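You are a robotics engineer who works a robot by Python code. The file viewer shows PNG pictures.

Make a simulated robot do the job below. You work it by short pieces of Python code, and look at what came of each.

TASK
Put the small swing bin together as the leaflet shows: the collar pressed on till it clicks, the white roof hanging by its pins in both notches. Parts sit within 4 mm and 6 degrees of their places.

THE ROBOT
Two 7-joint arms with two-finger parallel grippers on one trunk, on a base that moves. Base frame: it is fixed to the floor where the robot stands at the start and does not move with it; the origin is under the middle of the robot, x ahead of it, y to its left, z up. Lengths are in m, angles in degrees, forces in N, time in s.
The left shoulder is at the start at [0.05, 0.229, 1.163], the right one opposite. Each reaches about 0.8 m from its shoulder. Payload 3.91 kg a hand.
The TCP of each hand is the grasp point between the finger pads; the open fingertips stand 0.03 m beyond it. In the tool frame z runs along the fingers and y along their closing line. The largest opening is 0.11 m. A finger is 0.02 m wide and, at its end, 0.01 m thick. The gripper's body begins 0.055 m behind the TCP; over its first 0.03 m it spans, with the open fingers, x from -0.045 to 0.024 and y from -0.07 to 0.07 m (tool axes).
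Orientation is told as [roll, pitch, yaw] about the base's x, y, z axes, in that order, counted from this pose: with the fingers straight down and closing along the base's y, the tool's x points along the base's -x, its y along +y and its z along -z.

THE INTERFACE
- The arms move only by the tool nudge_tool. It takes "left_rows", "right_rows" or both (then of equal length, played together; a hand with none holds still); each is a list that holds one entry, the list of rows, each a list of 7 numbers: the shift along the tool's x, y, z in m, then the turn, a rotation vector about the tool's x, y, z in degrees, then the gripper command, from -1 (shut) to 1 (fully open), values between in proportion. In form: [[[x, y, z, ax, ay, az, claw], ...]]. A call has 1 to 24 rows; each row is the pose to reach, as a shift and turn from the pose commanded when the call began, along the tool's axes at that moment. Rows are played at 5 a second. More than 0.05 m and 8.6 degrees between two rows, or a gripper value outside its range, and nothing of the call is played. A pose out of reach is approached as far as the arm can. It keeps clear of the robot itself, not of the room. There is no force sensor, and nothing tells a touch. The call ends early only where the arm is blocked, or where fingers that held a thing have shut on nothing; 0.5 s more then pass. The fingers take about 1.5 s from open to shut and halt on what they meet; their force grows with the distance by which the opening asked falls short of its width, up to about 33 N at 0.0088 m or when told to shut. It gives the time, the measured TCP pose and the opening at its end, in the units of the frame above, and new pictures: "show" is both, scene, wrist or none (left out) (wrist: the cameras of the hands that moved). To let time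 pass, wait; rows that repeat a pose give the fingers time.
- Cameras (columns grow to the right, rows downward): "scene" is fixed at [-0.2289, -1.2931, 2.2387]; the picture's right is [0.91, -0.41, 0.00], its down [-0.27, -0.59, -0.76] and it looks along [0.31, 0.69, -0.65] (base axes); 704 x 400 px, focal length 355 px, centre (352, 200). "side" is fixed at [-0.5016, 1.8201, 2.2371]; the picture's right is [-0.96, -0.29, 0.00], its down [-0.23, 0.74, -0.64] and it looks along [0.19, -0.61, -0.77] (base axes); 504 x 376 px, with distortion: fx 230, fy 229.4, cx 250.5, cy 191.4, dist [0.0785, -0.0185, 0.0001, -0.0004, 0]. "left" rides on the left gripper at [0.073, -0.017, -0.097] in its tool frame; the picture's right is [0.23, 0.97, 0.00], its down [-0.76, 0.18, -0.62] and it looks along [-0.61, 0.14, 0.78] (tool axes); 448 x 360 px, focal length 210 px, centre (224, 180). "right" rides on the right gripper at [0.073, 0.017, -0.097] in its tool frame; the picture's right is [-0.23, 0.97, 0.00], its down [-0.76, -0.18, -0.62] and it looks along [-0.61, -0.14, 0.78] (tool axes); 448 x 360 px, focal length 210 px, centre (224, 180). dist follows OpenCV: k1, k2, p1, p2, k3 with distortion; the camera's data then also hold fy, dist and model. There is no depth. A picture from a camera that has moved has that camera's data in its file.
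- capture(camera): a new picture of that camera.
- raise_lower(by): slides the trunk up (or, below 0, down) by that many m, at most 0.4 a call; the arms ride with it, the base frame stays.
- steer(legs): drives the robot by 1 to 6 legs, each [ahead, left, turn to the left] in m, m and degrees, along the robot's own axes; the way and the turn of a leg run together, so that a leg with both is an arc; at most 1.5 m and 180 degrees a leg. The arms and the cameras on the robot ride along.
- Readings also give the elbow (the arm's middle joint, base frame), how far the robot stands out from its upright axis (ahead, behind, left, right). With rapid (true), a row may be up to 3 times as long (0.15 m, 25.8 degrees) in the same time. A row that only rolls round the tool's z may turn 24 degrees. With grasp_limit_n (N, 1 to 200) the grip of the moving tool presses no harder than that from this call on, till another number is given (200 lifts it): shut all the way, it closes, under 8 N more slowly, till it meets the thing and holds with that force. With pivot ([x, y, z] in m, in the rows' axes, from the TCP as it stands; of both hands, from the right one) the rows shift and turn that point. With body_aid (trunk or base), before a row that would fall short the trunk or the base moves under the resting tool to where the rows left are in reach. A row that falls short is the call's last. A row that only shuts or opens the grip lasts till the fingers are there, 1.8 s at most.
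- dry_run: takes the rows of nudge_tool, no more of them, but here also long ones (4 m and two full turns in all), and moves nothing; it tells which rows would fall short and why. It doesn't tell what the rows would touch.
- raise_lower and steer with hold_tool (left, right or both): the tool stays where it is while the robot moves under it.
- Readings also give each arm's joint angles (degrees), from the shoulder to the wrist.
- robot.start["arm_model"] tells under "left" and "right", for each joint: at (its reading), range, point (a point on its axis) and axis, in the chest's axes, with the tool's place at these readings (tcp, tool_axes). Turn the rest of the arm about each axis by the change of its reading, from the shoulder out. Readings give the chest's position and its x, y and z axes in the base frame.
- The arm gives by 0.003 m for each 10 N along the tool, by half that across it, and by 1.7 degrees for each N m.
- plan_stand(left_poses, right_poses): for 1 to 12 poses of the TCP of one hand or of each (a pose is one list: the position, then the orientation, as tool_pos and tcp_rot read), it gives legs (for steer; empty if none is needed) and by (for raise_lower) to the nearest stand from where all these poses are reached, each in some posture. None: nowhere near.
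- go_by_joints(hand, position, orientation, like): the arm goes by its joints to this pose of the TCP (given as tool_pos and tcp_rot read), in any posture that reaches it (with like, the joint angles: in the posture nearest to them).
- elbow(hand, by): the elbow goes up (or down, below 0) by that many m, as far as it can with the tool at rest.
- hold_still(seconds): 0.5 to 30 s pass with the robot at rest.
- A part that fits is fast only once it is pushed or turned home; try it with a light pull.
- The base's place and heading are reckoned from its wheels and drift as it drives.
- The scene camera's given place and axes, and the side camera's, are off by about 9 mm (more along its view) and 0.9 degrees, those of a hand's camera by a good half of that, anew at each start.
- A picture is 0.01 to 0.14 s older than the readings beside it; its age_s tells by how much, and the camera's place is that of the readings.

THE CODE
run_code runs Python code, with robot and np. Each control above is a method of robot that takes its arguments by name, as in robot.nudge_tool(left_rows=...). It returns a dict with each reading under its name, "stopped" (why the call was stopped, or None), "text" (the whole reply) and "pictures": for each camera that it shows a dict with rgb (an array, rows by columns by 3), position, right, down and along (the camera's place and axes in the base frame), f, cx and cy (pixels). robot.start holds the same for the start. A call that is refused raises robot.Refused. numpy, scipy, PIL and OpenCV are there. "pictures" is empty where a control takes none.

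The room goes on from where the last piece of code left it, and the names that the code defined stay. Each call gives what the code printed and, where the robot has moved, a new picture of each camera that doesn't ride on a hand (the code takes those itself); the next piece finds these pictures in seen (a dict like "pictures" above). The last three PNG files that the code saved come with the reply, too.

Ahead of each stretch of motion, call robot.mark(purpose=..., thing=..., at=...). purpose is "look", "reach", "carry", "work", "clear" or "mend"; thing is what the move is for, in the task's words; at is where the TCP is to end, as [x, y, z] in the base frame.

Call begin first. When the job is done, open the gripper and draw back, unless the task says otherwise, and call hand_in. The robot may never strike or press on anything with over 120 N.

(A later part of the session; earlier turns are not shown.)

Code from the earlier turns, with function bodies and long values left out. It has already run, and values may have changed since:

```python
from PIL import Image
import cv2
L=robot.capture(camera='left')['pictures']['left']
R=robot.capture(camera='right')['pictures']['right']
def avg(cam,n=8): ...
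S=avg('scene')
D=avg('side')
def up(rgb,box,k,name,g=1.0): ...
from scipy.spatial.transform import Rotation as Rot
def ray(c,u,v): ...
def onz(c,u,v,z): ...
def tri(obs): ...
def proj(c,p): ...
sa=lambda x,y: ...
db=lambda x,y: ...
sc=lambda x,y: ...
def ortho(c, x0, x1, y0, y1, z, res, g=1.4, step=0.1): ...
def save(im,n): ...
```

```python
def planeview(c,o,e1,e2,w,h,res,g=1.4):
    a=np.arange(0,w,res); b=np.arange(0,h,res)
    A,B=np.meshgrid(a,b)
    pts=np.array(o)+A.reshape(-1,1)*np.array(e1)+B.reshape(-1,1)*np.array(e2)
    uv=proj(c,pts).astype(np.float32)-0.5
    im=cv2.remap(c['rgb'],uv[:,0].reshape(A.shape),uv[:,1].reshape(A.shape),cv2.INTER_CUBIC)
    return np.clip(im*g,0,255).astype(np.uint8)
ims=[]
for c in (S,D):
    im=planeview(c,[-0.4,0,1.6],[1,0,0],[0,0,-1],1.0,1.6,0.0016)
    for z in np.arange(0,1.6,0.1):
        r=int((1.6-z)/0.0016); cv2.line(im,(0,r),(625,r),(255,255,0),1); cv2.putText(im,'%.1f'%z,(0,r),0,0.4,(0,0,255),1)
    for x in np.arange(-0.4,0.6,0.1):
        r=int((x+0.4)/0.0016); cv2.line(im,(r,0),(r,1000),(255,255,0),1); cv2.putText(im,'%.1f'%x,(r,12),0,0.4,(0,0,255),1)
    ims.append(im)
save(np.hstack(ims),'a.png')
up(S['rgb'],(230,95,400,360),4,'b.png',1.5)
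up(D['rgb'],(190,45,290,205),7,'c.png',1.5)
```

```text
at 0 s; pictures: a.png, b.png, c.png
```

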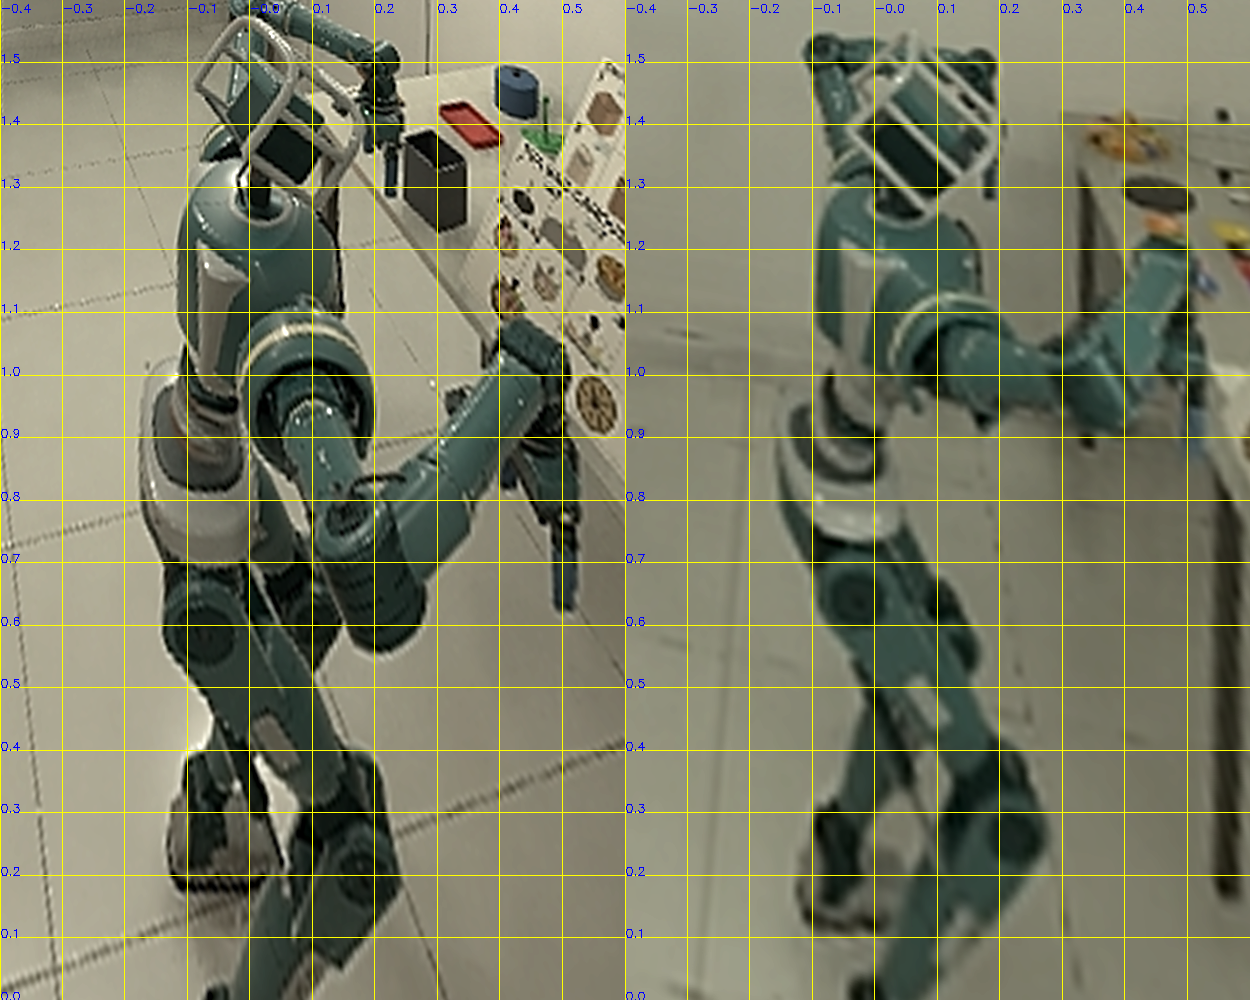

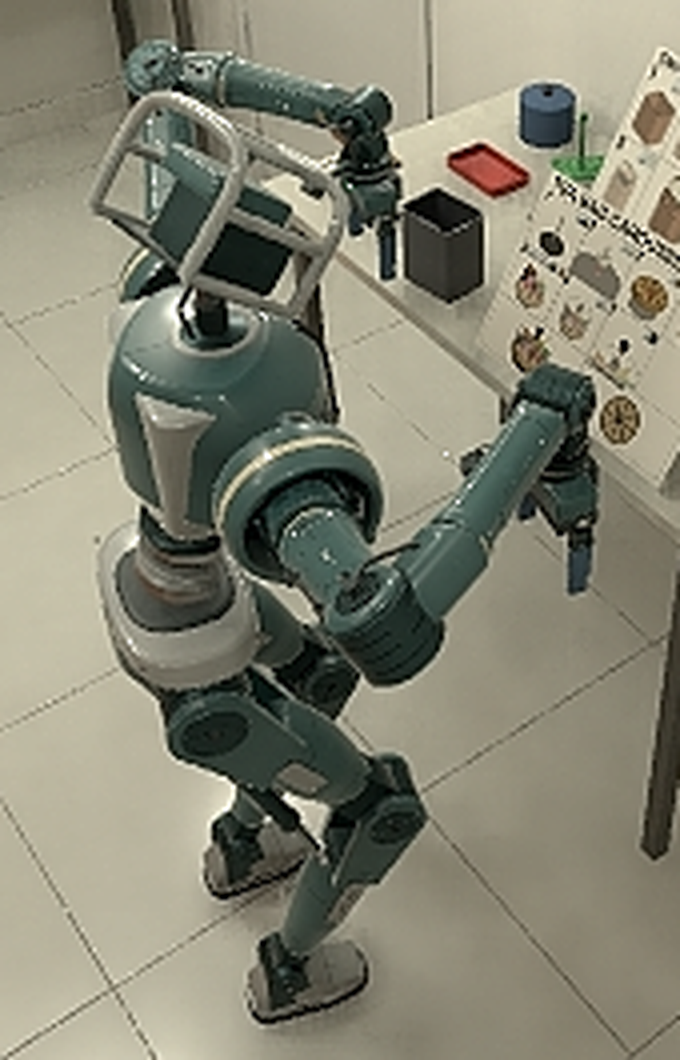

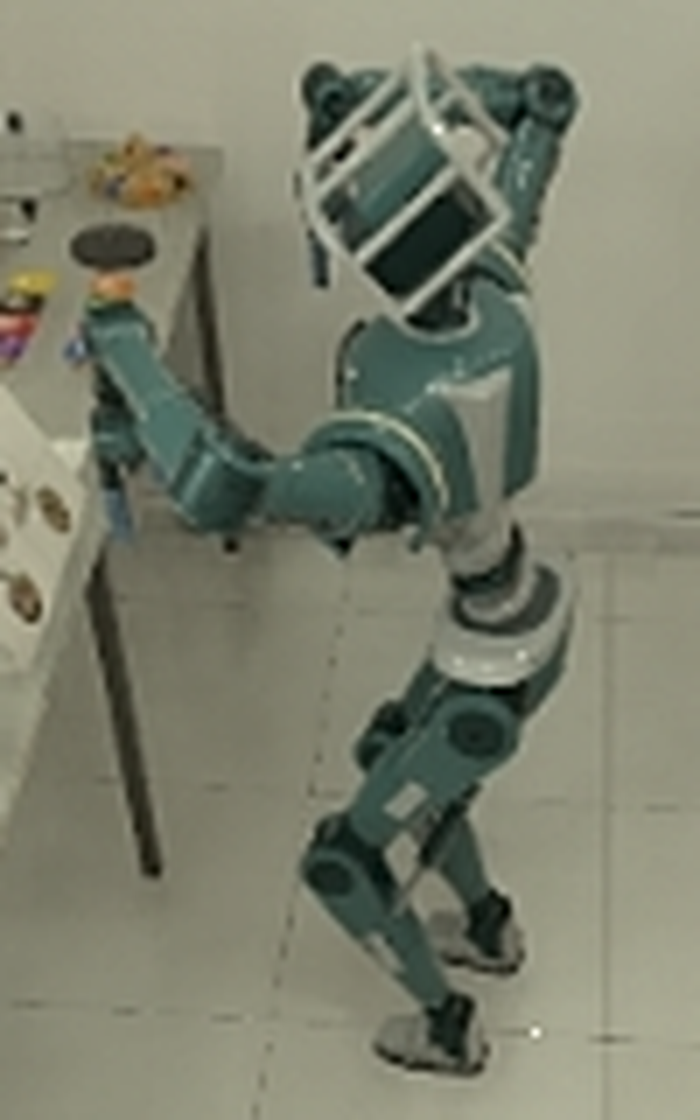

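```python
from scipy.spatial.transform import Slerp
from scipy.optimize import least_squares
TH=12.8
eu=np.array([np.cos(np.radians(TH)),np.sin(np.radians(TH)),0]); ev=np.array([-eu[1],eu[0],0]); ez=np.array([0,0,1.])
def W(u,v,z): return u*eu+v*ev+z*ez
def T(p): p=np.array(p); return np.stack([p@eu,p@ev,p@ez],-1)
R0=np.diag([-1.,1,-1])
def Rm(rpy): return Rot.from_euler('xyz',rpy,degrees=True).as_matrix()@R0
def rpy(R): return Rot.from_matrix(R@R0.T).as_euler('xyz',degrees=True)
st=dict(robot.start)
def upd(r):
    for k,v in r.items():
        if k not in('pictures',): st[k]=v
    return r
def pose(h): return np.array(st[h+'_tool_pos']),Rm(st[h+'_tcp_rot'])
def status():
    print('t',st['time_s'],'stopped',st['stopped'],'base',st['robot x, y, heading'],T(list(st['robot x, y, heading'][:2])+[0])[:2],'chest',st['chest position'],'out',st['stands out'])
    for h in('left','right'): print(h,'uvz',T(st[h+'_tool_pos']),st[h+'_tcp_rot'],'w',st[h+'_gripper_width'],'q',st[h+'_joint angles'],'elb',T(st[h+'_elbow']))
AM=robot.start['arm_model']
def fk(h,q):
    m=AM[h]; R=np.eye(3); t=np.zeros(3); pts=[]
    for i in range(7):
        a=np.array(m['axis'][i]); p=np.array(m['point'][i]); pts.append(R@p+t)
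        Ri=Rot.from_rotvec(a/np.linalg.norm(a)*np.radians(q[i]-m['at'][i])).as_matrix()
        t=t+R@(p-Ri@p); R=R@Ri
    return R@np.array(m['tcp'])+t,R@np.array(m['tool_axes']).T,pts
def ik(h,p,R,stand,q0=None):
    # stand: u,v,heading(abs),chest z
    c=W(stand[0],stand[1],stand[3]); Rc=Rot.from_euler('z',stand[2],degrees=True).as_matrix()
    pl=Rc.T@(p-c); Rl=Rc.T@R; m=AM[h]; lo,hi=np.array(m['range']).T
    q0=np.array(m['at'] if q0 is None else q0,float)
    def f(q):
        a,B,_=fk(h,q); return np.r_[(a-pl)*1000,np.degrees(Rot.from_matrix(B@Rl.T).as_rotvec())*3,(q-q0)*0.005]
    s=least_squares(f,np.clip(q0,lo+3.1,hi-3.1),bounds=(lo+3,hi-3))
    wd=np.linalg.norm(pl-0.19*Rl[:,2]-np.array(m['point'][1]))
    return np.round(s.x),round(float(np.linalg.norm(s.fun[:6])),1),round(float(wd),3),T(Rc@fk(h,s.x)[2][3]+c)
for h in('left','right'):
    pts=np.array(AM[h]['point']); print(np.linalg.norm(pts[3]-pts[1]),np.linalg.norm(pts[5]-pts[3]))
print(T([0.51,0.5145,1.018]),T([0.8695,0.7232,1.0037]),T([0.9733,0.6553,1.145]),T([1.0662,0.2517,1.144]),T([0.6317,0.375,1.131]),T([0.9917,0.1221,1.137]),T([1.0528,-0.295,1.14]))
b=tri([sc(556,272),(D,150+280/14,55+205/14)]);print(b,T(b[0]))
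print(ik('right',W(0.611,0.389,1.0),Rm([0,-20,TH]),(0.22,0.40,TH,1.26)))
print(ik('left',W(1.008,0.509,0.99),Rm([0,-45,TH]),(0.30,0.40,TH,1.26)))
print(ik('left',W(1.008,0.509,0.99),Rm([0,-15,TH]),(0.38,0.40,TH,1.26)))
print(ik('left',W(0.85,0.40,1.15),Rm([0,-40,TH-20]),(0.22,0.40,TH,1.26)))
```

```text
0.3105918704666946 0.30067848276855463
0.31059130702580845 0.30071005969205616
[0.6113 0.3887 1.018 ] [1.0081 0.5126 1.0037] [1.0943 0.4234 1.145 ] [1.0955 0.0092 1.144 ] [0.6991 0.2257 1.131 ] [ 0.9941 -0.1006  1.137 ] [ 0.9613 -0.5209  1.14  ]
(array([ 1.233 , -0.6444,  1.0023]), [0.0071, 0.0071]) [ 1.0596 -0.9015  1.0023]
(array([ -63.,  144.,   50.,  131., -113.,   41.,  -80.]), 100.5, 0.361, array([0.5072, 0.0012, 1.3665]))
(array([ -63.,  144.,   38.,   97., -133.,   19.,  -87.]), 156.3, 0.554, array([0.5871, 0.8011, 1.3632]))
(array([ -63.,  144.,   42.,   99.,  -88.,   29., -121.]), 124.8, 0.549, array([0.6672, 0.8004, 1.3641]))
(array([ -63.,  144.,   61.,  102., -108.,   29., -122.]), 105.8, 0.503, array([0.507 , 0.7971, 1.3697]))
at 0 s; pictures: none, as the robot has not moved
```

```python
rng=np.random.default_rng(0)
def iks(h,p,R,stand,n=12):
    lo,hi=np.array(AM[h]['range']).T; out=[]
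    for i in range(n):
        r=ik(h,p,R,stand,rng.uniform(lo,hi))
        if r[1]<1: out.append(r)
    return sorted(out,key=lambda r:r[3][2])
for a in [('right',W(0.611,0.389,1.0),Rm([0,-20,TH]),(0.22,0.40,TH,1.26)),('left',W(1.008,0.509,0.99),Rm([0,-45,TH]),(0.30,0.40,TH,1.26)),('right',W(1.05,-0.91,1.17),Rm([0,-20,TH]),(0.40,-0.75,TH,1.26))]:
    print(a[0]); 
    for r in iks(*a): print(r)
def rel(p0,Ra,p,R,g): return [*map(float,Ra.T@(p-p0)),*map(float,np.degrees(Rot.from_matrix(Ra.T@R).as_rotvec())),float(g)]
p0,Ra=pose('left')
print(robot.dry_run(left_rows=[[rel(p0,Ra,np.array([0.63,0.05,1.05]),Rm([0,-40,-20]),1),rel(p0,Ra,np.array([0.70,0.11,0.89]),Rm([0,-45,0]),1)]])['text'])
p0,Ra=pose('right')
print(robot.dry_run(right_rows=[[rel(p0,Ra,np.array([0.39,0.0,1.0]),Rm([0,-20,0]),1),rel(p0,Ra,np.array([0.39,0.0,0.9]),Rm([0,-20,0]),1),rel(p0,Ra,np.array([0.65,-0.16,1.07]),Rm([0,-20,0]),1)]])['text'])
```

```text
right
(array([  56.,   17.,  -73.,  115.,   41., -107.,   83.]), 0.0, 0.361, array([0.5235, 0.101 , 1.0948]))
(array([  69.,   19.,  -85.,  115., -129.,   97.,  -88.]), 0.0, 0.361, array([0.5498, 0.0895, 1.1525]))
(array([ 104.,   11., -120.,  115., -109.,   65.,  -70.]), 0.0, 0.361, array([0.5703, 0.1289, 1.3273]))
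(array([ 105.,   11., -120.,  115., -109.,   64.,  -70.]), 0.0, 0.361, array([0.5697, 0.131 , 1.331 ]))
(array([ 131.,  -13., -144.,  115.,   87.,  -29.,  119.]), 0.0, 0.361, array([0.506 , 0.2539, 1.4442]))
left
(array([ 47., -12.,  -4.,  57., -14., -61.,  11.]), 0.0, 0.554, array([0.5835, 0.5621, 1.0664]))
(array([ 46., -15.,   1.,  57., -17., -60.,   8.]), 0.0, 0.554, array([0.5813, 0.5509, 1.068 ]))
(array([ 50.,   1., -29.,  57.,   4., -62.,  27.]), 0.0, 0.554, array([0.5998, 0.6232, 1.0756]))
(array([  58.,   10.,  -52.,   57., -161.,   59., -139.]), 0.0, 0.554, array([0.618 , 0.6663, 1.1075]))
(array([  95.,    8., -134.,   57.,   67.,  -32.,   80.]), 0.0, 0.554, array([0.659 , 0.6567, 1.2744]))
right
(array([  72.,    5.,  -25.,   61.,   24., -108.,   19.]), 0.0, 0.547, array([ 0.7502, -0.9991,  1.1829]))
(array([104.,  22., -99.,  61.,  90., -77.,  39.]), 0.0, 0.547, array([ 0.7365, -1.0782,  1.3274]))
left hand would fall short: row 1, 2 (row 1: joint 1, 2 at its end (1 is at the shoulder); short by 0.096 m and 11.0 degrees; another posture of the arm reaches the last pose; with body_aid the robot looks for a place from which the rows are in reach)
right hand would fall short: row 1, 2, 3 (row 1: joint 1, 2 at its end (1 is at the shoulder); short by 0.096 m and 5.0 degrees; another posture of the arm reaches the last pose; with body_aid the robot looks for a place from which the rows are in reach)
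at 0 s; pictures: scene, side
```

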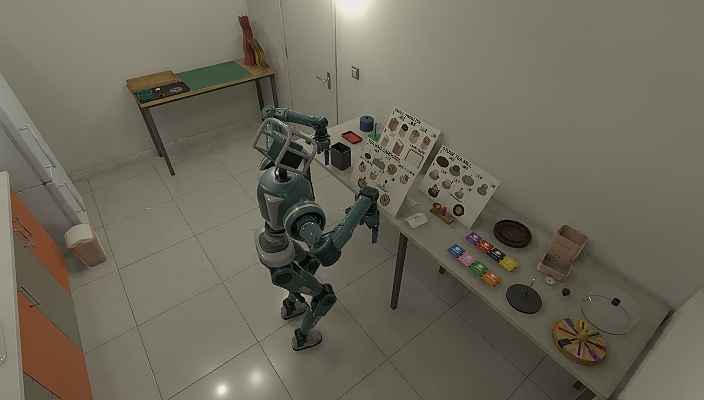

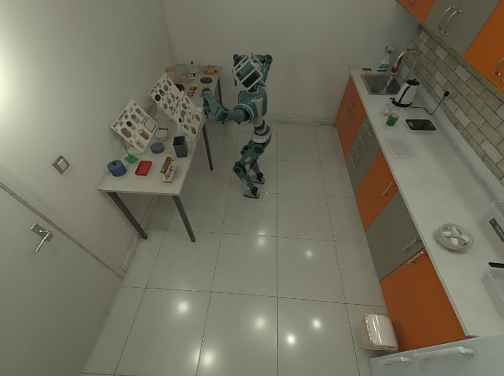

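```python
def leg_to(u,v,hd):
    x,y,h=st['robot x, y, heading']; d=W(u,v,0)[:2]-[x,y]; dh=hd-h
    a=np.radians(h+dh/2); k=1 if abs(dh)<1e-3 else np.radians(dh/2)/np.sin(np.radians(dh/2))
    return [float(k*(d[0]*np.cos(a)+d[1]*np.sin(a))),float(k*(-d[0]*np.sin(a)+d[1]*np.cos(a))),float(dh)]
robot.mark(purpose='reach',thing='dark liner of the swing bin',at=[0.51,0.515,1.0])
upd(robot.raise_lower(by=0.11))
l=leg_to(0.20,0.42,TH); print(l)
r=upd(robot.steer(legs=[l])); status()
```

```text
[0.15203986827234928, 0.4431404527438706, 12.9]
t 6.7 stopped None base [0.1079, 0.4544, 13.3] [0.2059 0.4192] chest [0.105, 0.4553, 1.2735] out [0.366, 0.295, 0.561, 0.586]
left uvz [0.5177 0.6914 1.251 ] [-0.1, 0.0, 13.2] w 0.11 q [-16.8, 120.7, 41.3, 124.8, -53.9, 89.3, -129.9] elb [0.3108 0.9102 1.4315]
right uvz [0.4888 0.0703 1.2602] [-0.1, -0.1, 13.0] w 0.11 q [15.9, 113.2, 10.1, 125.0, -56.1, 97.5, -143.9] elb [ 0.2378 -0.0933  1.401 ]
at 7 s; pictures: scene, side
```

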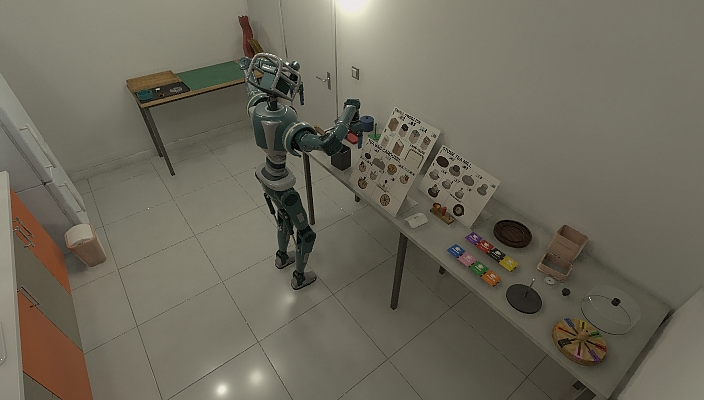

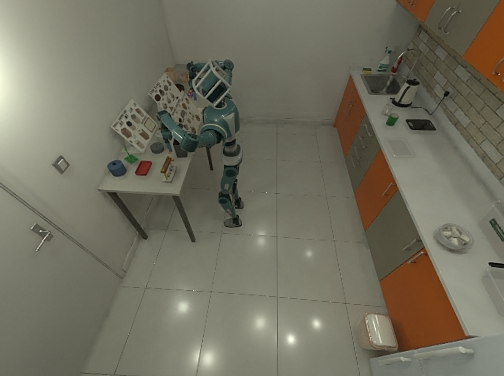

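```python
CAM={}
for h,c in(('left',L),('right',R)):
    p=np.array(robot.start[h+'_tool_pos']); Rr=Rm(robot.start[h+'_tcp_rot'])
    CAM[h]=(Rr.T@(c['position']-p),Rr.T@np.c_[c['right'],c['down'],c['along']]); print(CAM[h])
L0,R0img=L,R
def vcam(h,p,Rr):
    t,M=CAM[h]; M=Rr@M; return dict(position=p+Rr@t,right=M[:,0],down=M[:,1],along=M[:,2],f=209.8,cx=224.,cy=180.)
def stand(): 
    c=T(st['chest position']); return (c[0],c[1],st['robot x, y, heading'][2],c[2])
pts=np.array([W(1.095,.423,1.145),W(1.095,.009,1.145),W(.95,.42,.885),W(.95,.01,.885),W(1.008,.512,1.0),W(1.008,.512,.885)])
for p,o in [(W(.86,.45,1.18),[0,-40,TH-25]),(W(.85,.40,1.18),[0,-38,TH-22]),(W(.83,.38,1.17),[0,-38,TH-15])]:
    print(proj(vcam('left',p,Rm(o)),pts).round())
    for q0 in ([80,0,-60,50,30,-70,40],[100,10,-100,50,-100,60,-130]):
        r=ik('left',p,Rm(o),stand(),q0); print(r)
def jpath(h,q1):
    s=stand(); c=W(s[0],s[1],s[3]); Rc=Rot.from_euler('z',s[2],degrees=True).as_matrix(); q0=np.array(st[h+'_joint angles'])
    for a in np.linspace(0,1,7):
        p,Rr,pt=fk(h,q0+a*(np.array(q1)-q0)); print(T(Rc@p+c),rpy(Rc@Rr).round(),T(Rc@pt[3]+c))
jpath('left',r[0]); jpath('left',ik('left',p,Rm(o),stand(),[80,0,-60,50,30,-70,40])[0])
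def snap(h,n=6):
    c=avg(h,n); c['tp'],c['tR']=pose(h); c['h']=h; c['w']=st[h+'_gripper_width']; return c
L1=snap('left'); R1=snap('right')
Image.fromarray(np.hstack([L1['rgb'],R1['rgb']])).resize((1792,720),Image.BICUBIC).save('c.png')
```

```text
(array([ 0.0736, -0.0163, -0.0973]), array([[ 0.2262, -0.7624, -0.6063],
       [ 0.9741,  0.1769,  0.141 ],
       [-0.0002, -0.6225,  0.7826]]))
(array([ 0.0742,  0.018 , -0.0963]), array([[-0.2266, -0.7608, -0.6082],
       [ 0.974 , -0.1773, -0.1411],
       [-0.0005, -0.6243,  0.7812]]))
[[246. 191.]
 [ 66. 173.]
 [251. -22.]
 [ 34.  19.]
 [315.  80.]
 [319.  11.]]
(array([ 76.,  11., -55.,  70.,  49., -77.,  22.]), 0.0, 0.522, array([0.5517, 0.6967, 1.2102]))
(array([ 101.,   17.,  -98.,   70., -100.,   54., -146.]), 0.0, 0.522, array([0.5479, 0.7248, 1.3273]))
[[268. 199.]
 [ 73. 179.]
 [283.  -9.]
 [ 48.  19.]
 [343.  91.]
 [343.  26.]]
(array([ 78.,   3., -56.,  65.,  45., -80.,  28.]), 0.0, 0.535, array([0.5571, 0.654 , 1.2194]))
(array([ 102.,    9.,  -99.,   65., -100.,   58., -139.]), 0.0, 0.535, array([0.5547, 0.6793, 1.333 ]))
[[261. 206.]
 [ 55. 180.]
 [285.  14.]
 [ 34.   8.]
 [333. 112.]
 [334.  51.]]
(array([ 77.,   1., -59.,  69.,  39., -84.,  40.]), 0.0, 0.526, array([0.5557, 0.6402, 1.2126]))
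(array([ 103.,    5., -101.,   69., -105.,   61., -125.]), 0.0, 0.526, array([0.5548, 0.6627, 1.3382]))
[0.5189 0.6919 1.2499] [-0.  0. 13.] [0.3124 0.9105 1.4315]
[0.5681 0.7778 1.2388] [-19.  -6.  35.] [0.2639 0.9529 1.3417]
[0.6247 0.8003 1.18  ] [-36.  -1.  46.] [0.2844 0.9572 1.2403]
[0.7007 0.7263 1.1236] [-43.   3.  43.] [0.3642 0.9224 1.1756]
[0.7629 0.588  1.1072] [-41.  -2.  33.] [0.465  0.854  1.1773]
[0.7953 0.4554 1.1227] [-28. -17.  19.] [0.5392 0.7623 1.2425]
[0.8268 0.3746 1.1727] [  0. -38.  -3.] [0.5546 0.6602 1.3395]
[0.5189 0.6919 1.2499] [-0.  0. 13.] [0.3124 0.9105 1.4315]
[0.5932 0.686  1.3167] [-51.  21.  55.] [0.2681 0.9533 1.3391]
[0.6799 0.7685 1.3886] [-130.   74.   18.] [0.2795 0.9568 1.2331]
[0.7822 0.8454 1.3545] [119.  26. -77.] [0.3431 0.9201 1.1504]
[0.89   0.7727 1.2546] [ 97. -33. -81.] [0.4339 0.8481 1.1189]
[0.9182 0.5672 1.1883] [ 34. -61. -35.] [0.5158 0.7507 1.1454]
[0.8309 0.3822 1.1723] [  1. -38.  -2.] [0.5559 0.641  1.2137]
at 7 s; pictures: c.png
```

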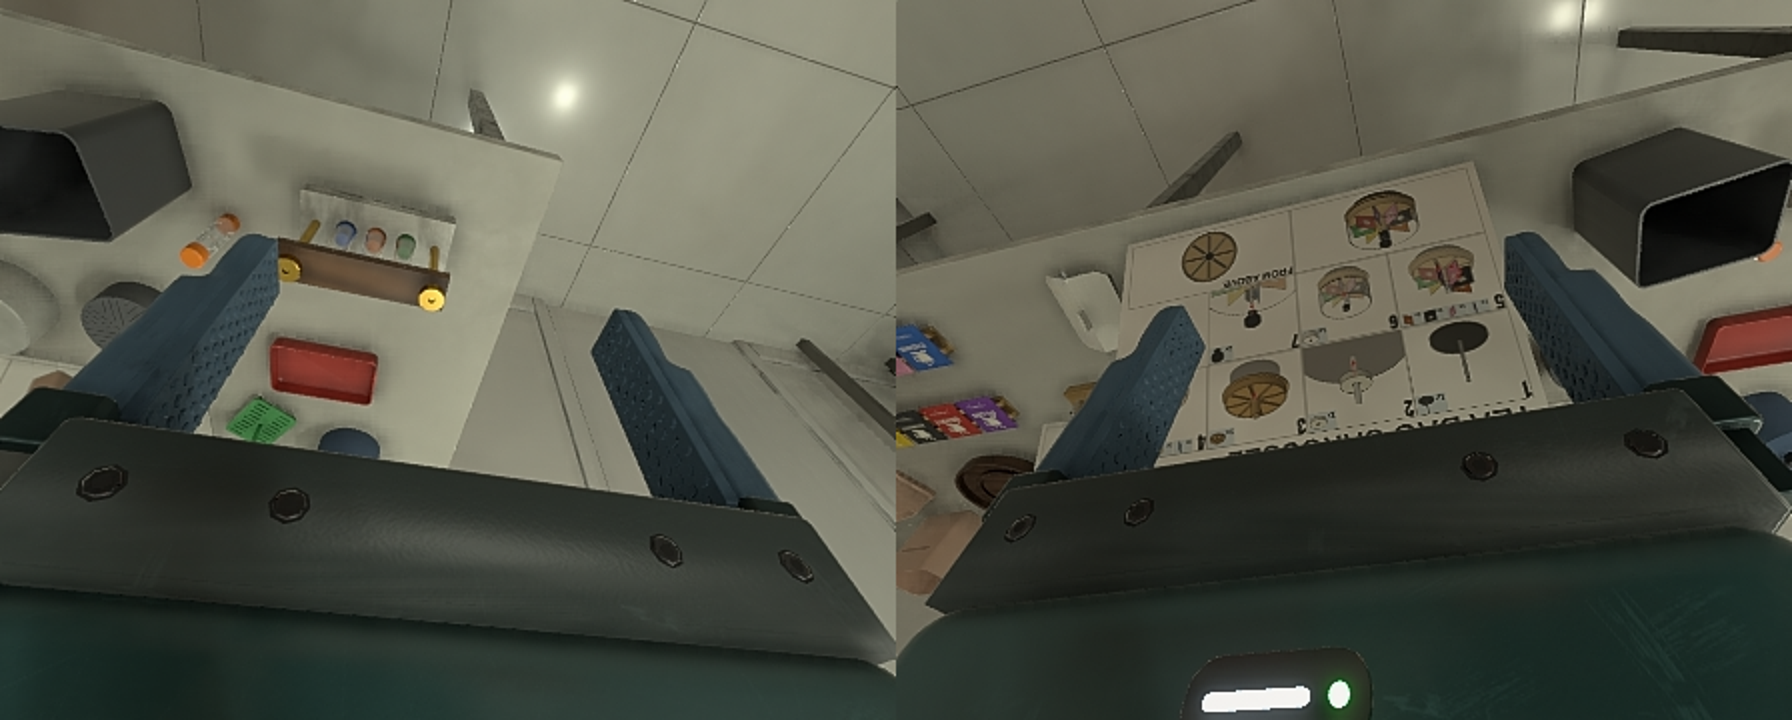

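```python
p,o=W(.84,.42,1.20),[0,-38,TH-36]
print(proj(vcam('left',p,Rm(o)),pts).round())
r=ik('left',p,Rm(o),stand(),[100,10,-100,50,-100,60,-130]); print(r)
p,o=W(.84,.37,1.20),[0,-36,TH-28]
print(proj(vcam('left',p,Rm(o)),pts).round())
r=ik('left',p,Rm(o),stand(),[100,10,-100,50,-100,60,-130]); print(r)
robot.mark(purpose='look',thing='swing bin leaflet, on the way to the green insert',at=p.tolist())
upd(robot.go_by_joints(hand='left',position=p.tolist(),orientation=o,like=r[0].tolist())); status()
L2=snap('left')
up(L2['rgb'][::-1,::-1],(0,100,448,360),3.5,'a.png',1.4)
```

```text
[[294. 190.]
 [127. 184.]
 [288. -15.]
 [103.  58.]
 [362.  69.]
 [361.   3.]]
(array([ 101.,   15.,  -93.,   69.,  -93.,   57., -160.]), 0.0, 0.525, array([0.5497, 0.716 , 1.3287]))
[[303. 195.]
 [112. 184.]
 [310. -10.]
 [ 92.  41.]
 [379.  80.]
 [373.  18.]]
(array([ 102.,    5.,  -95.,   61.,  -95.,   61., -148.]), 0.0, 0.546, array([0.555 , 0.6578, 1.3379]))
t 11.3 stopped None base [0.1079, 0.4545, 13.3] [0.2059 0.4193] chest [0.1051, 0.4553, 1.2736] out [0.691, 0.295, 0.298, 0.586]
left uvz [0.8406 0.3689 1.1995] [0.2, -36.1, -15.1] w 0.11 q [101.6, 4.5, -94.3, 60.3, -96.4, 61.3, -148.3] elb [0.5538 0.656  1.3357]
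right uvz [0.4889 0.07   1.2601] [-0.1, -0.1, 13.0] w 0.11 q [15.8, 113.0, 10.2, 125.0, -56.2, 97.6, -143.8] elb [ 0.2406 -0.0898  1.4009]
at 11 s; pictures: scene, side, a.png
```

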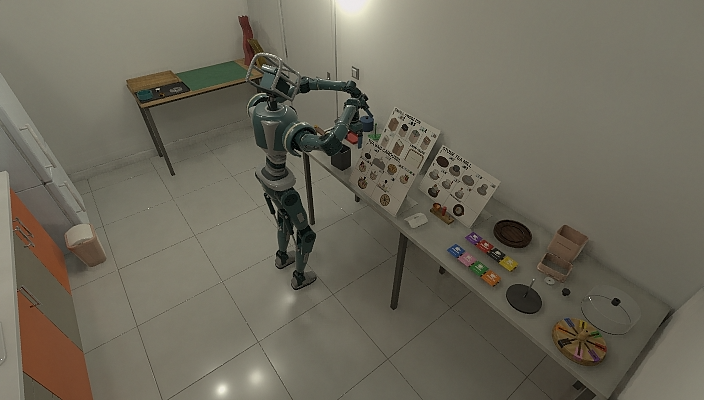

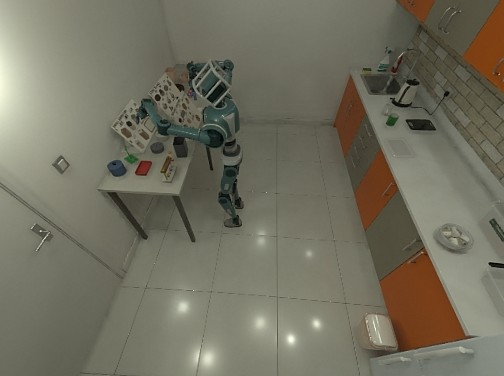

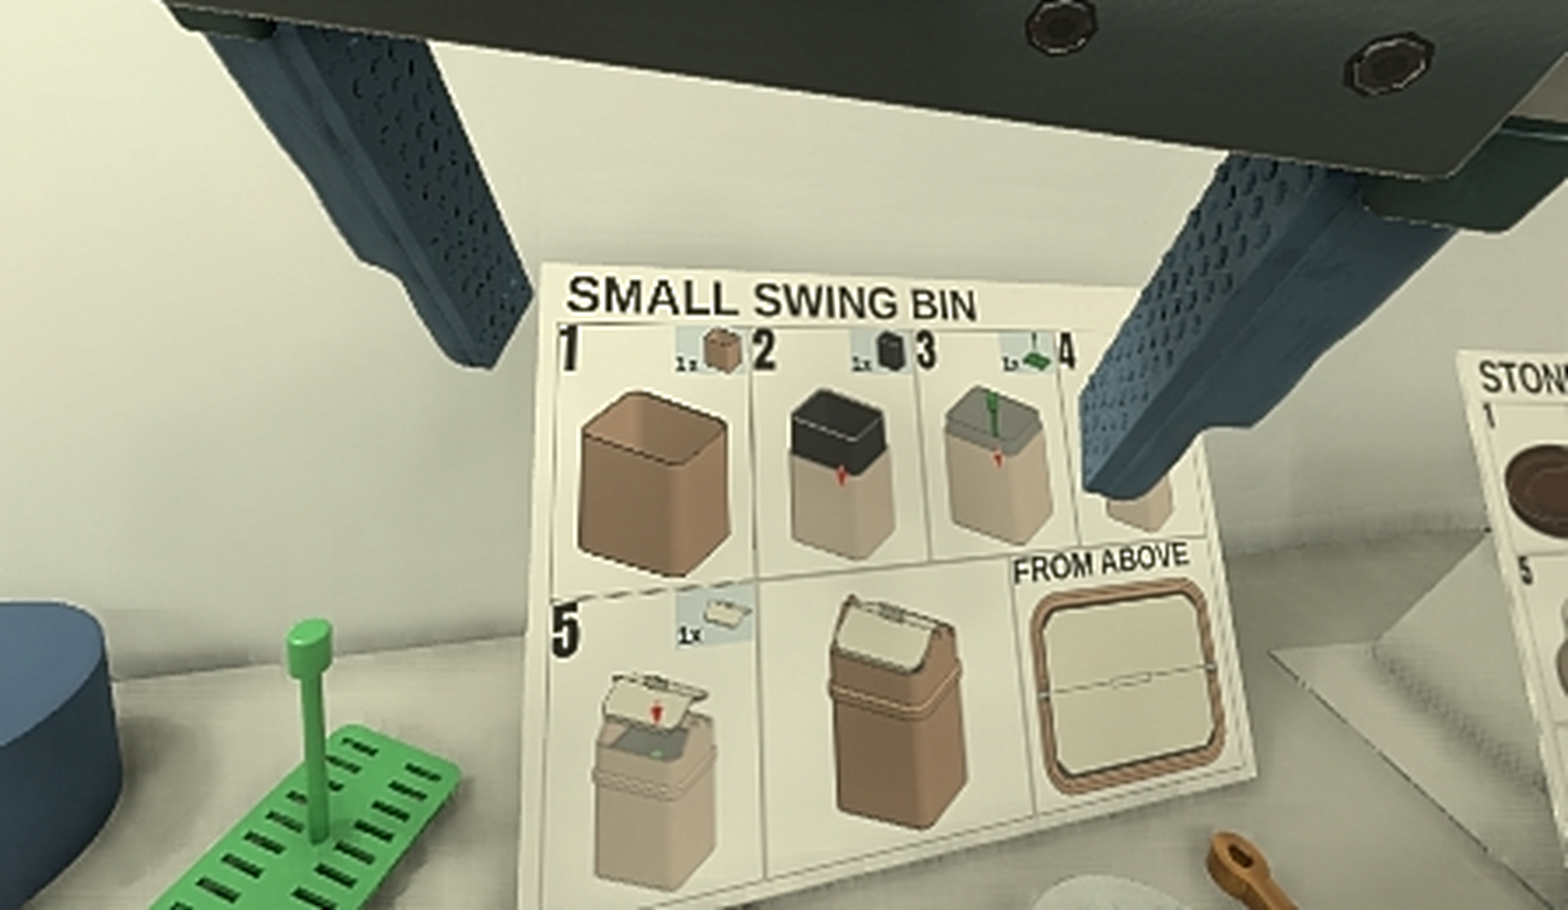

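```python
up(L2['rgb'][::-1,::-1],(150,170,365,360),7,'a.png',1.3)
def zoom(c,box,k,name=None,g=1.4,gam=1.0,pts=None,lines=None,tick=10):
    x0,y0,x1,y1=box
    a=(np.clip(c['rgb'].astype(float)*g/255,0,1)**gam*255).astype(np.uint8)
    im=np.array(Image.fromarray(a).crop(box).resize((int((x1-x0)*k),int((y1-y0)*k)),Image.BICUBIC))
    for x in range(-(-x0//tick)*tick,x1,tick):
        X=int((x-x0)*k); cv2.line(im,(X,0),(X,6),(255,0,0),1); cv2.putText(im,str(x),(X+1,16),0,0.35,(255,255,0),1)
    for y in range(-(-y0//tick)*tick,y1,tick):
        Y=int((y-y0)*k); cv2.line(im,(0,Y),(6,Y),(255,0,0),1); cv2.putText(im,str(y),(7,Y+4),0,0.35,(255,255,0),1)
    if pts is not None:
        for q in proj(c,np.array(pts)): cv2.circle(im,(int((q[0]-x0)*k),int((q[1]-y0)*k)),3,(255,0,0),1)
    cols=[(255,0,0),(0,255,255),(255,0,255),(255,255,0),(0,0,255),(0,255,0)]
    for i,l in enumerate(lines or []):
        q=(proj(c,np.array(l))-[x0,y0])*k-0.5; cv2.polylines(im,[np.clip(q*16,-1e8,1e8).astype(np.int32)],False,cols[i%6],1,cv2.LINE_AA,4)
    if name: save(im,name)
    return im
zoom(R1,(328,50,448,155),9,'b.png',1.6,0.7); zoom(L1,(0,30,120,135),9,'c.png',1.6,0.7);
```

```text
at 11 s; pictures: a.png, b.png, c.png
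```

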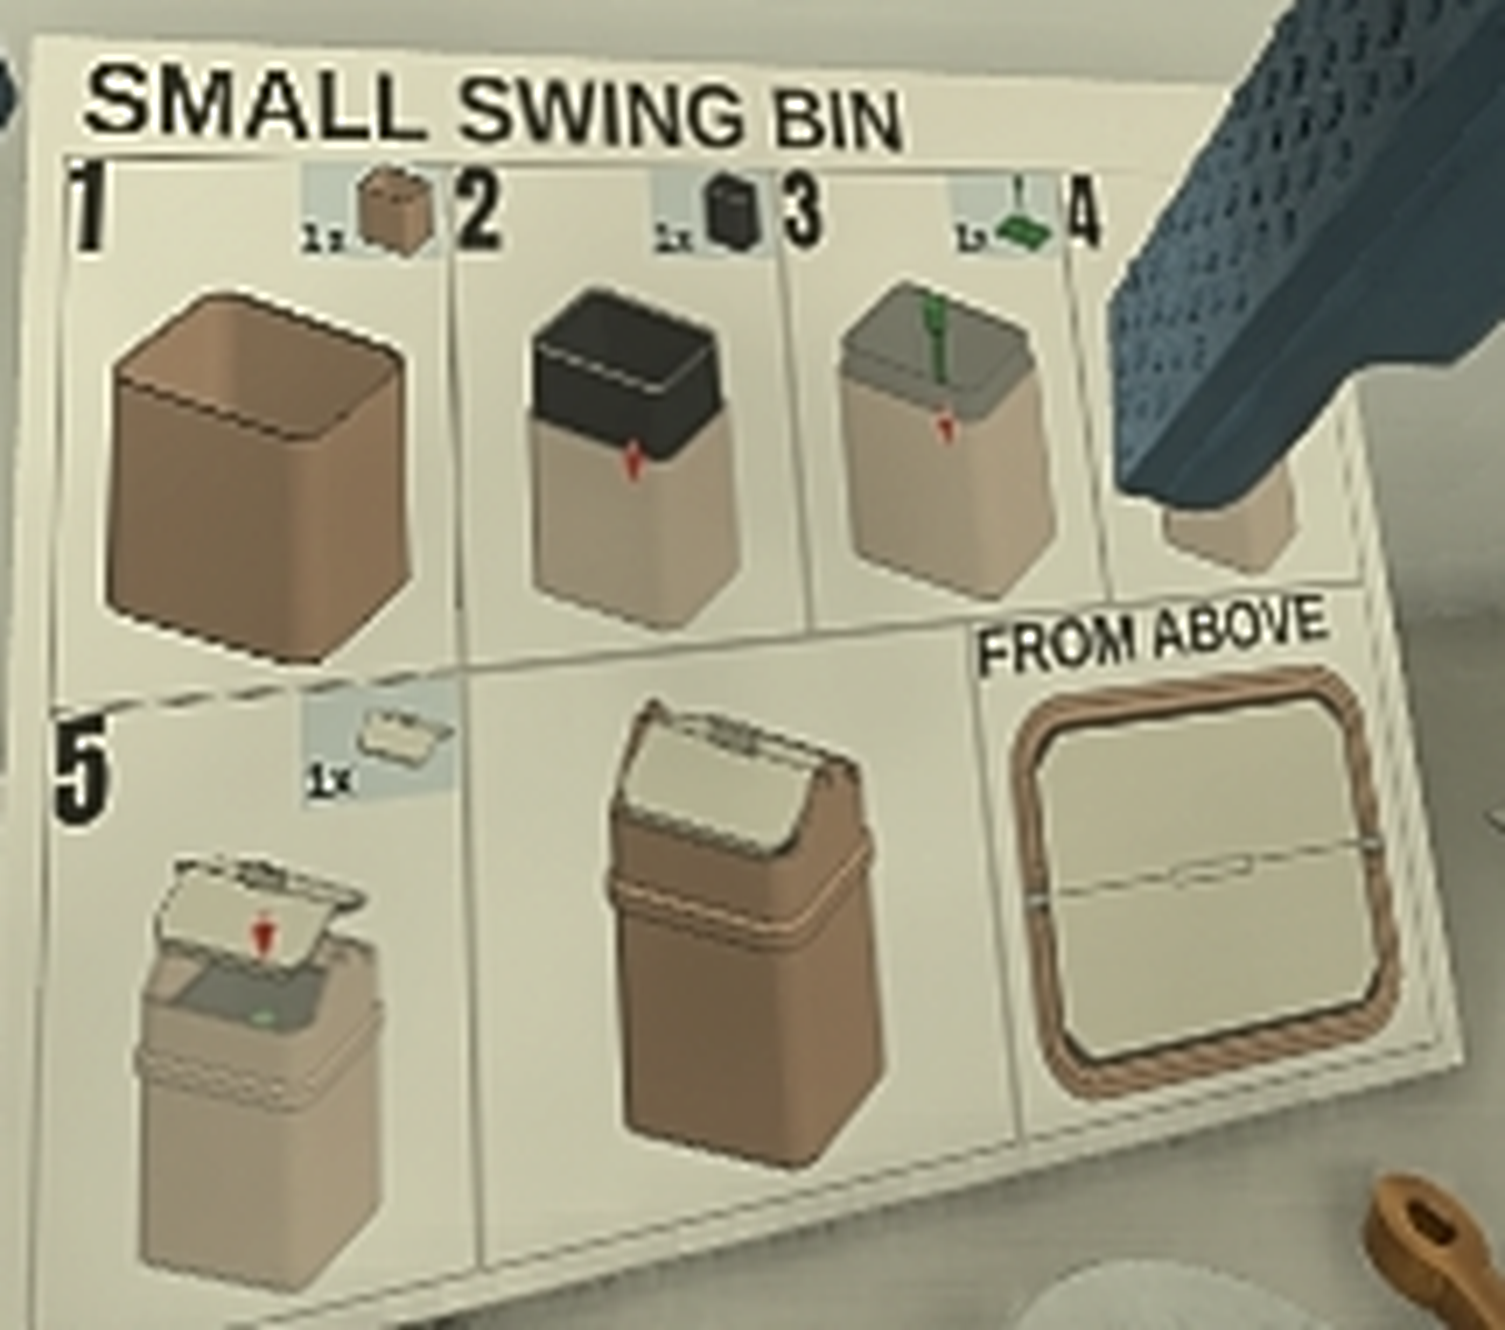

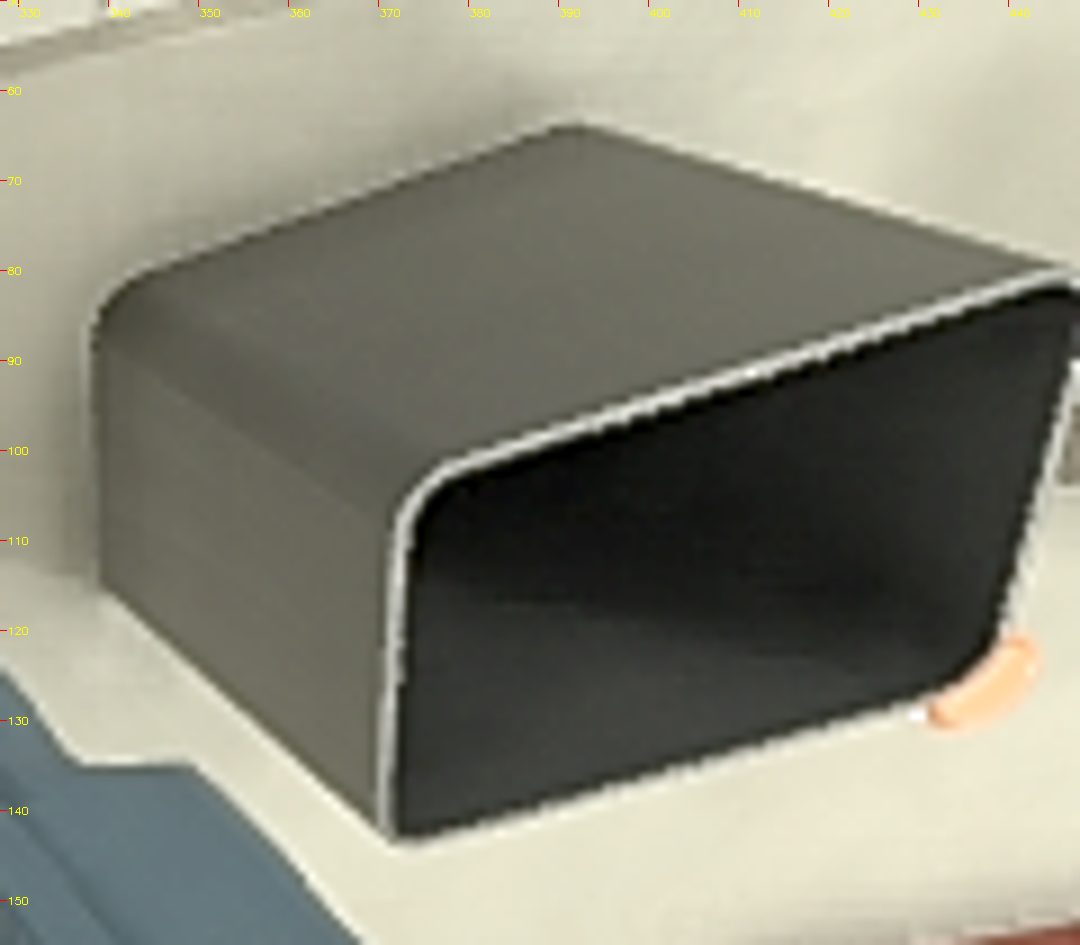

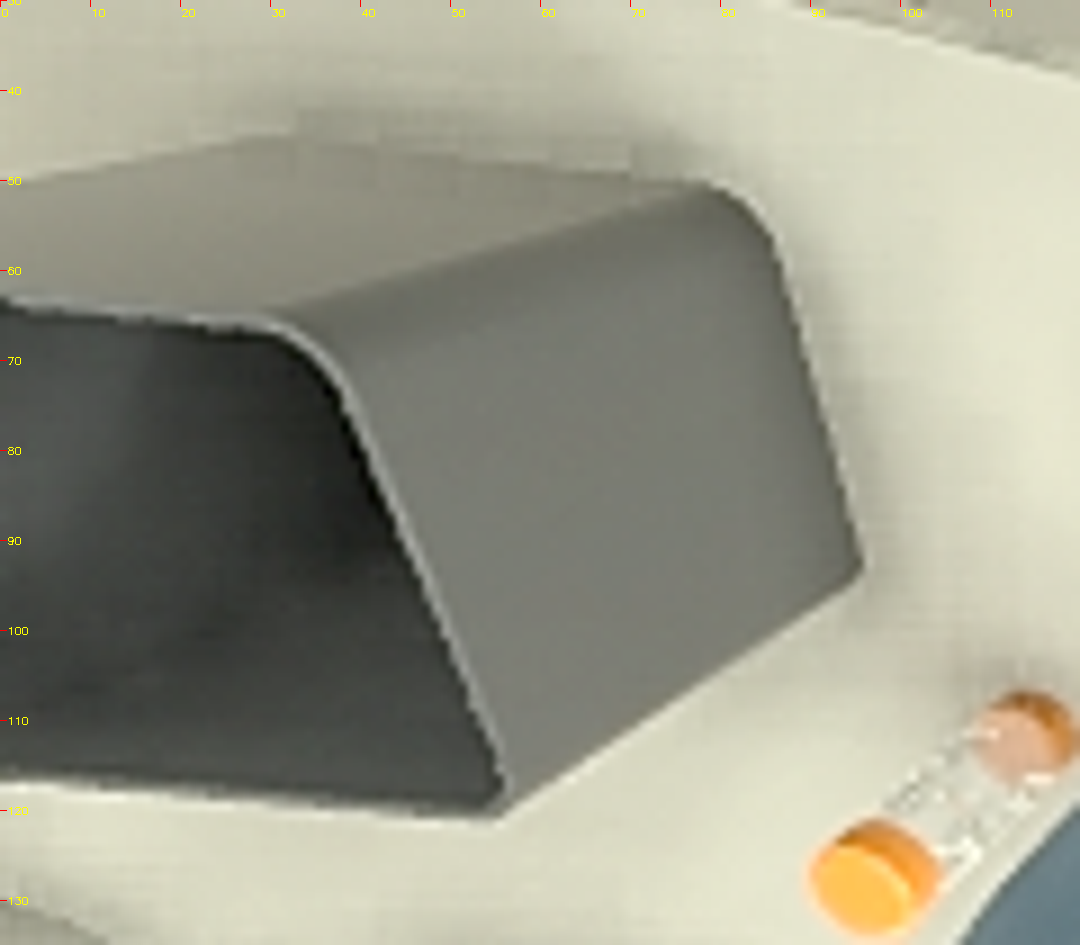

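```python
def sd_rr(p,cu,cv,yaw,a,b,r):
    # a: half length along v (rotated by yaw), b: half width along u
    c,s=np.cos(np.radians(yaw)),np.sin(np.radians(yaw)); du,dv=p[...,0]-cu,p[...,1]-cv
    x=np.abs(c*du+s*dv)-(b-r); y=np.abs(-s*du+c*dv)-(a-r)
    return np.hypot(np.maximum(x,0),np.maximum(y,0))+np.minimum(np.maximum(x,y),0)-r
def rr_local(a,b,r,n=6,ns=0):
    P=[]
    for k,(sx,sy) in enumerate([(1,1),(-1,1),(-1,-1),(1,-1)]):
        for t in np.linspace(k*np.pi/2,(k+1)*np.pi/2,n): P.append([sx*(b-r)+r*np.cos(t),sy*(a-r)+r*np.sin(t)])
    P.append(P[0]); return np.array(P)
def rr(cu,cv,yaw,a,b,r,z):
    P=rr_local(a,b,r); c,s=np.cos(np.radians(yaw)),np.sin(np.radians(yaw))
    return np.array([W(cu+c*x-s*y,cv+s*x+c*y,z) for x,y in P])
def pdist(q,poly):
    A=poly[:-1];B=poly[1:];d=B-A; q=np.atleast_2d(q)
    t=np.clip(((q[:,None]-A)*d).sum(-1)/np.maximum((d*d).sum(-1),1e-12),0,1); e=q[:,None]-(A+t[...,None]*d); n=np.linalg.norm(e,axis=-1); i=n.argmin(1); j=np.arange(len(q))
    return n[j,i]*np.sign(d[i,0]*e[j,i,1]-d[i,1]*e[j,i,0])
def zp(pts,box,k): return np.array(pts)/k+np.array(box[:2])
Rb=zp([(500,146),(350,200),(180,260),(110,293),(90,360),(96,500),(575,123)],(328,50),9)
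Rt=zp([(470,452),(750,362),(1020,271),(412,485),(391,560),(379,800),(450,838),(700,767),(900,714),(1025,580),(1070,420)],(328,50),9)
Lb=zp([(320,138),(500,160),(680,180),(750,203),(785,280),(850,510)],(0,30),9)
Lt=zp([(20,297),(240,312),(320,345),(370,420),(490,720),(450,817),(250,801),(20,782)],(0,30),9)
def f(x):
    cu,cv,yaw,a,b,r,z0,z1=x
    return np.concatenate([pdist(q,proj(c,rr(cu,cv,yaw,a,b,r,z))) for c,q,z in((R1,Rb,z0),(R1,Rt,z1),(L1,Lb,z0),(L1,Lt,z1))])
s=least_squares(f,[.61,.39,10,.052,.04,.012,.88,1.02],x_scale=[1e-3,1e-3,1,1e-3,1e-3,1e-3,1e-3,1e-3]); print(s.x,s.fun.round(1)); LIN=s.x
zoom(L1,(100,185,160,235),14,'a.png'); zoom(L2,(300,0,430,100),10,'b.png');
S1=avg('scene');D1=avg('side')
save(np.hstack([zoom(S1,(322,135,362,178),18,lines=[rr(*LIN[:6],LIN[6]),rr(*LIN[:6],LIN[7])]),zoom(D1,(160,125,200,168),18,lines=[rr(*LIN[:6],LIN[6]),rr(*LIN[:6],LIN[7])])]),'c.png')
```

```text
[0.6124 0.3687 7.3176 0.0684 0.0388 0.0036 0.8797 1.0155] [  0.4   0.3   0.2  -0.7  -0.5  -0.8   0.1   2.2   2.4   2.9   0.8   0.7
   0.    0.5   0.4   0.8  -9.8 -14.5   1.4   1.4   1.6  -0.   -0.9  -0.3
   0.3   1.4  -0.6   0.7   0.6   1.8   2.2   2.6]
at 11 s; pictures: a.png, b.png, c.png
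```

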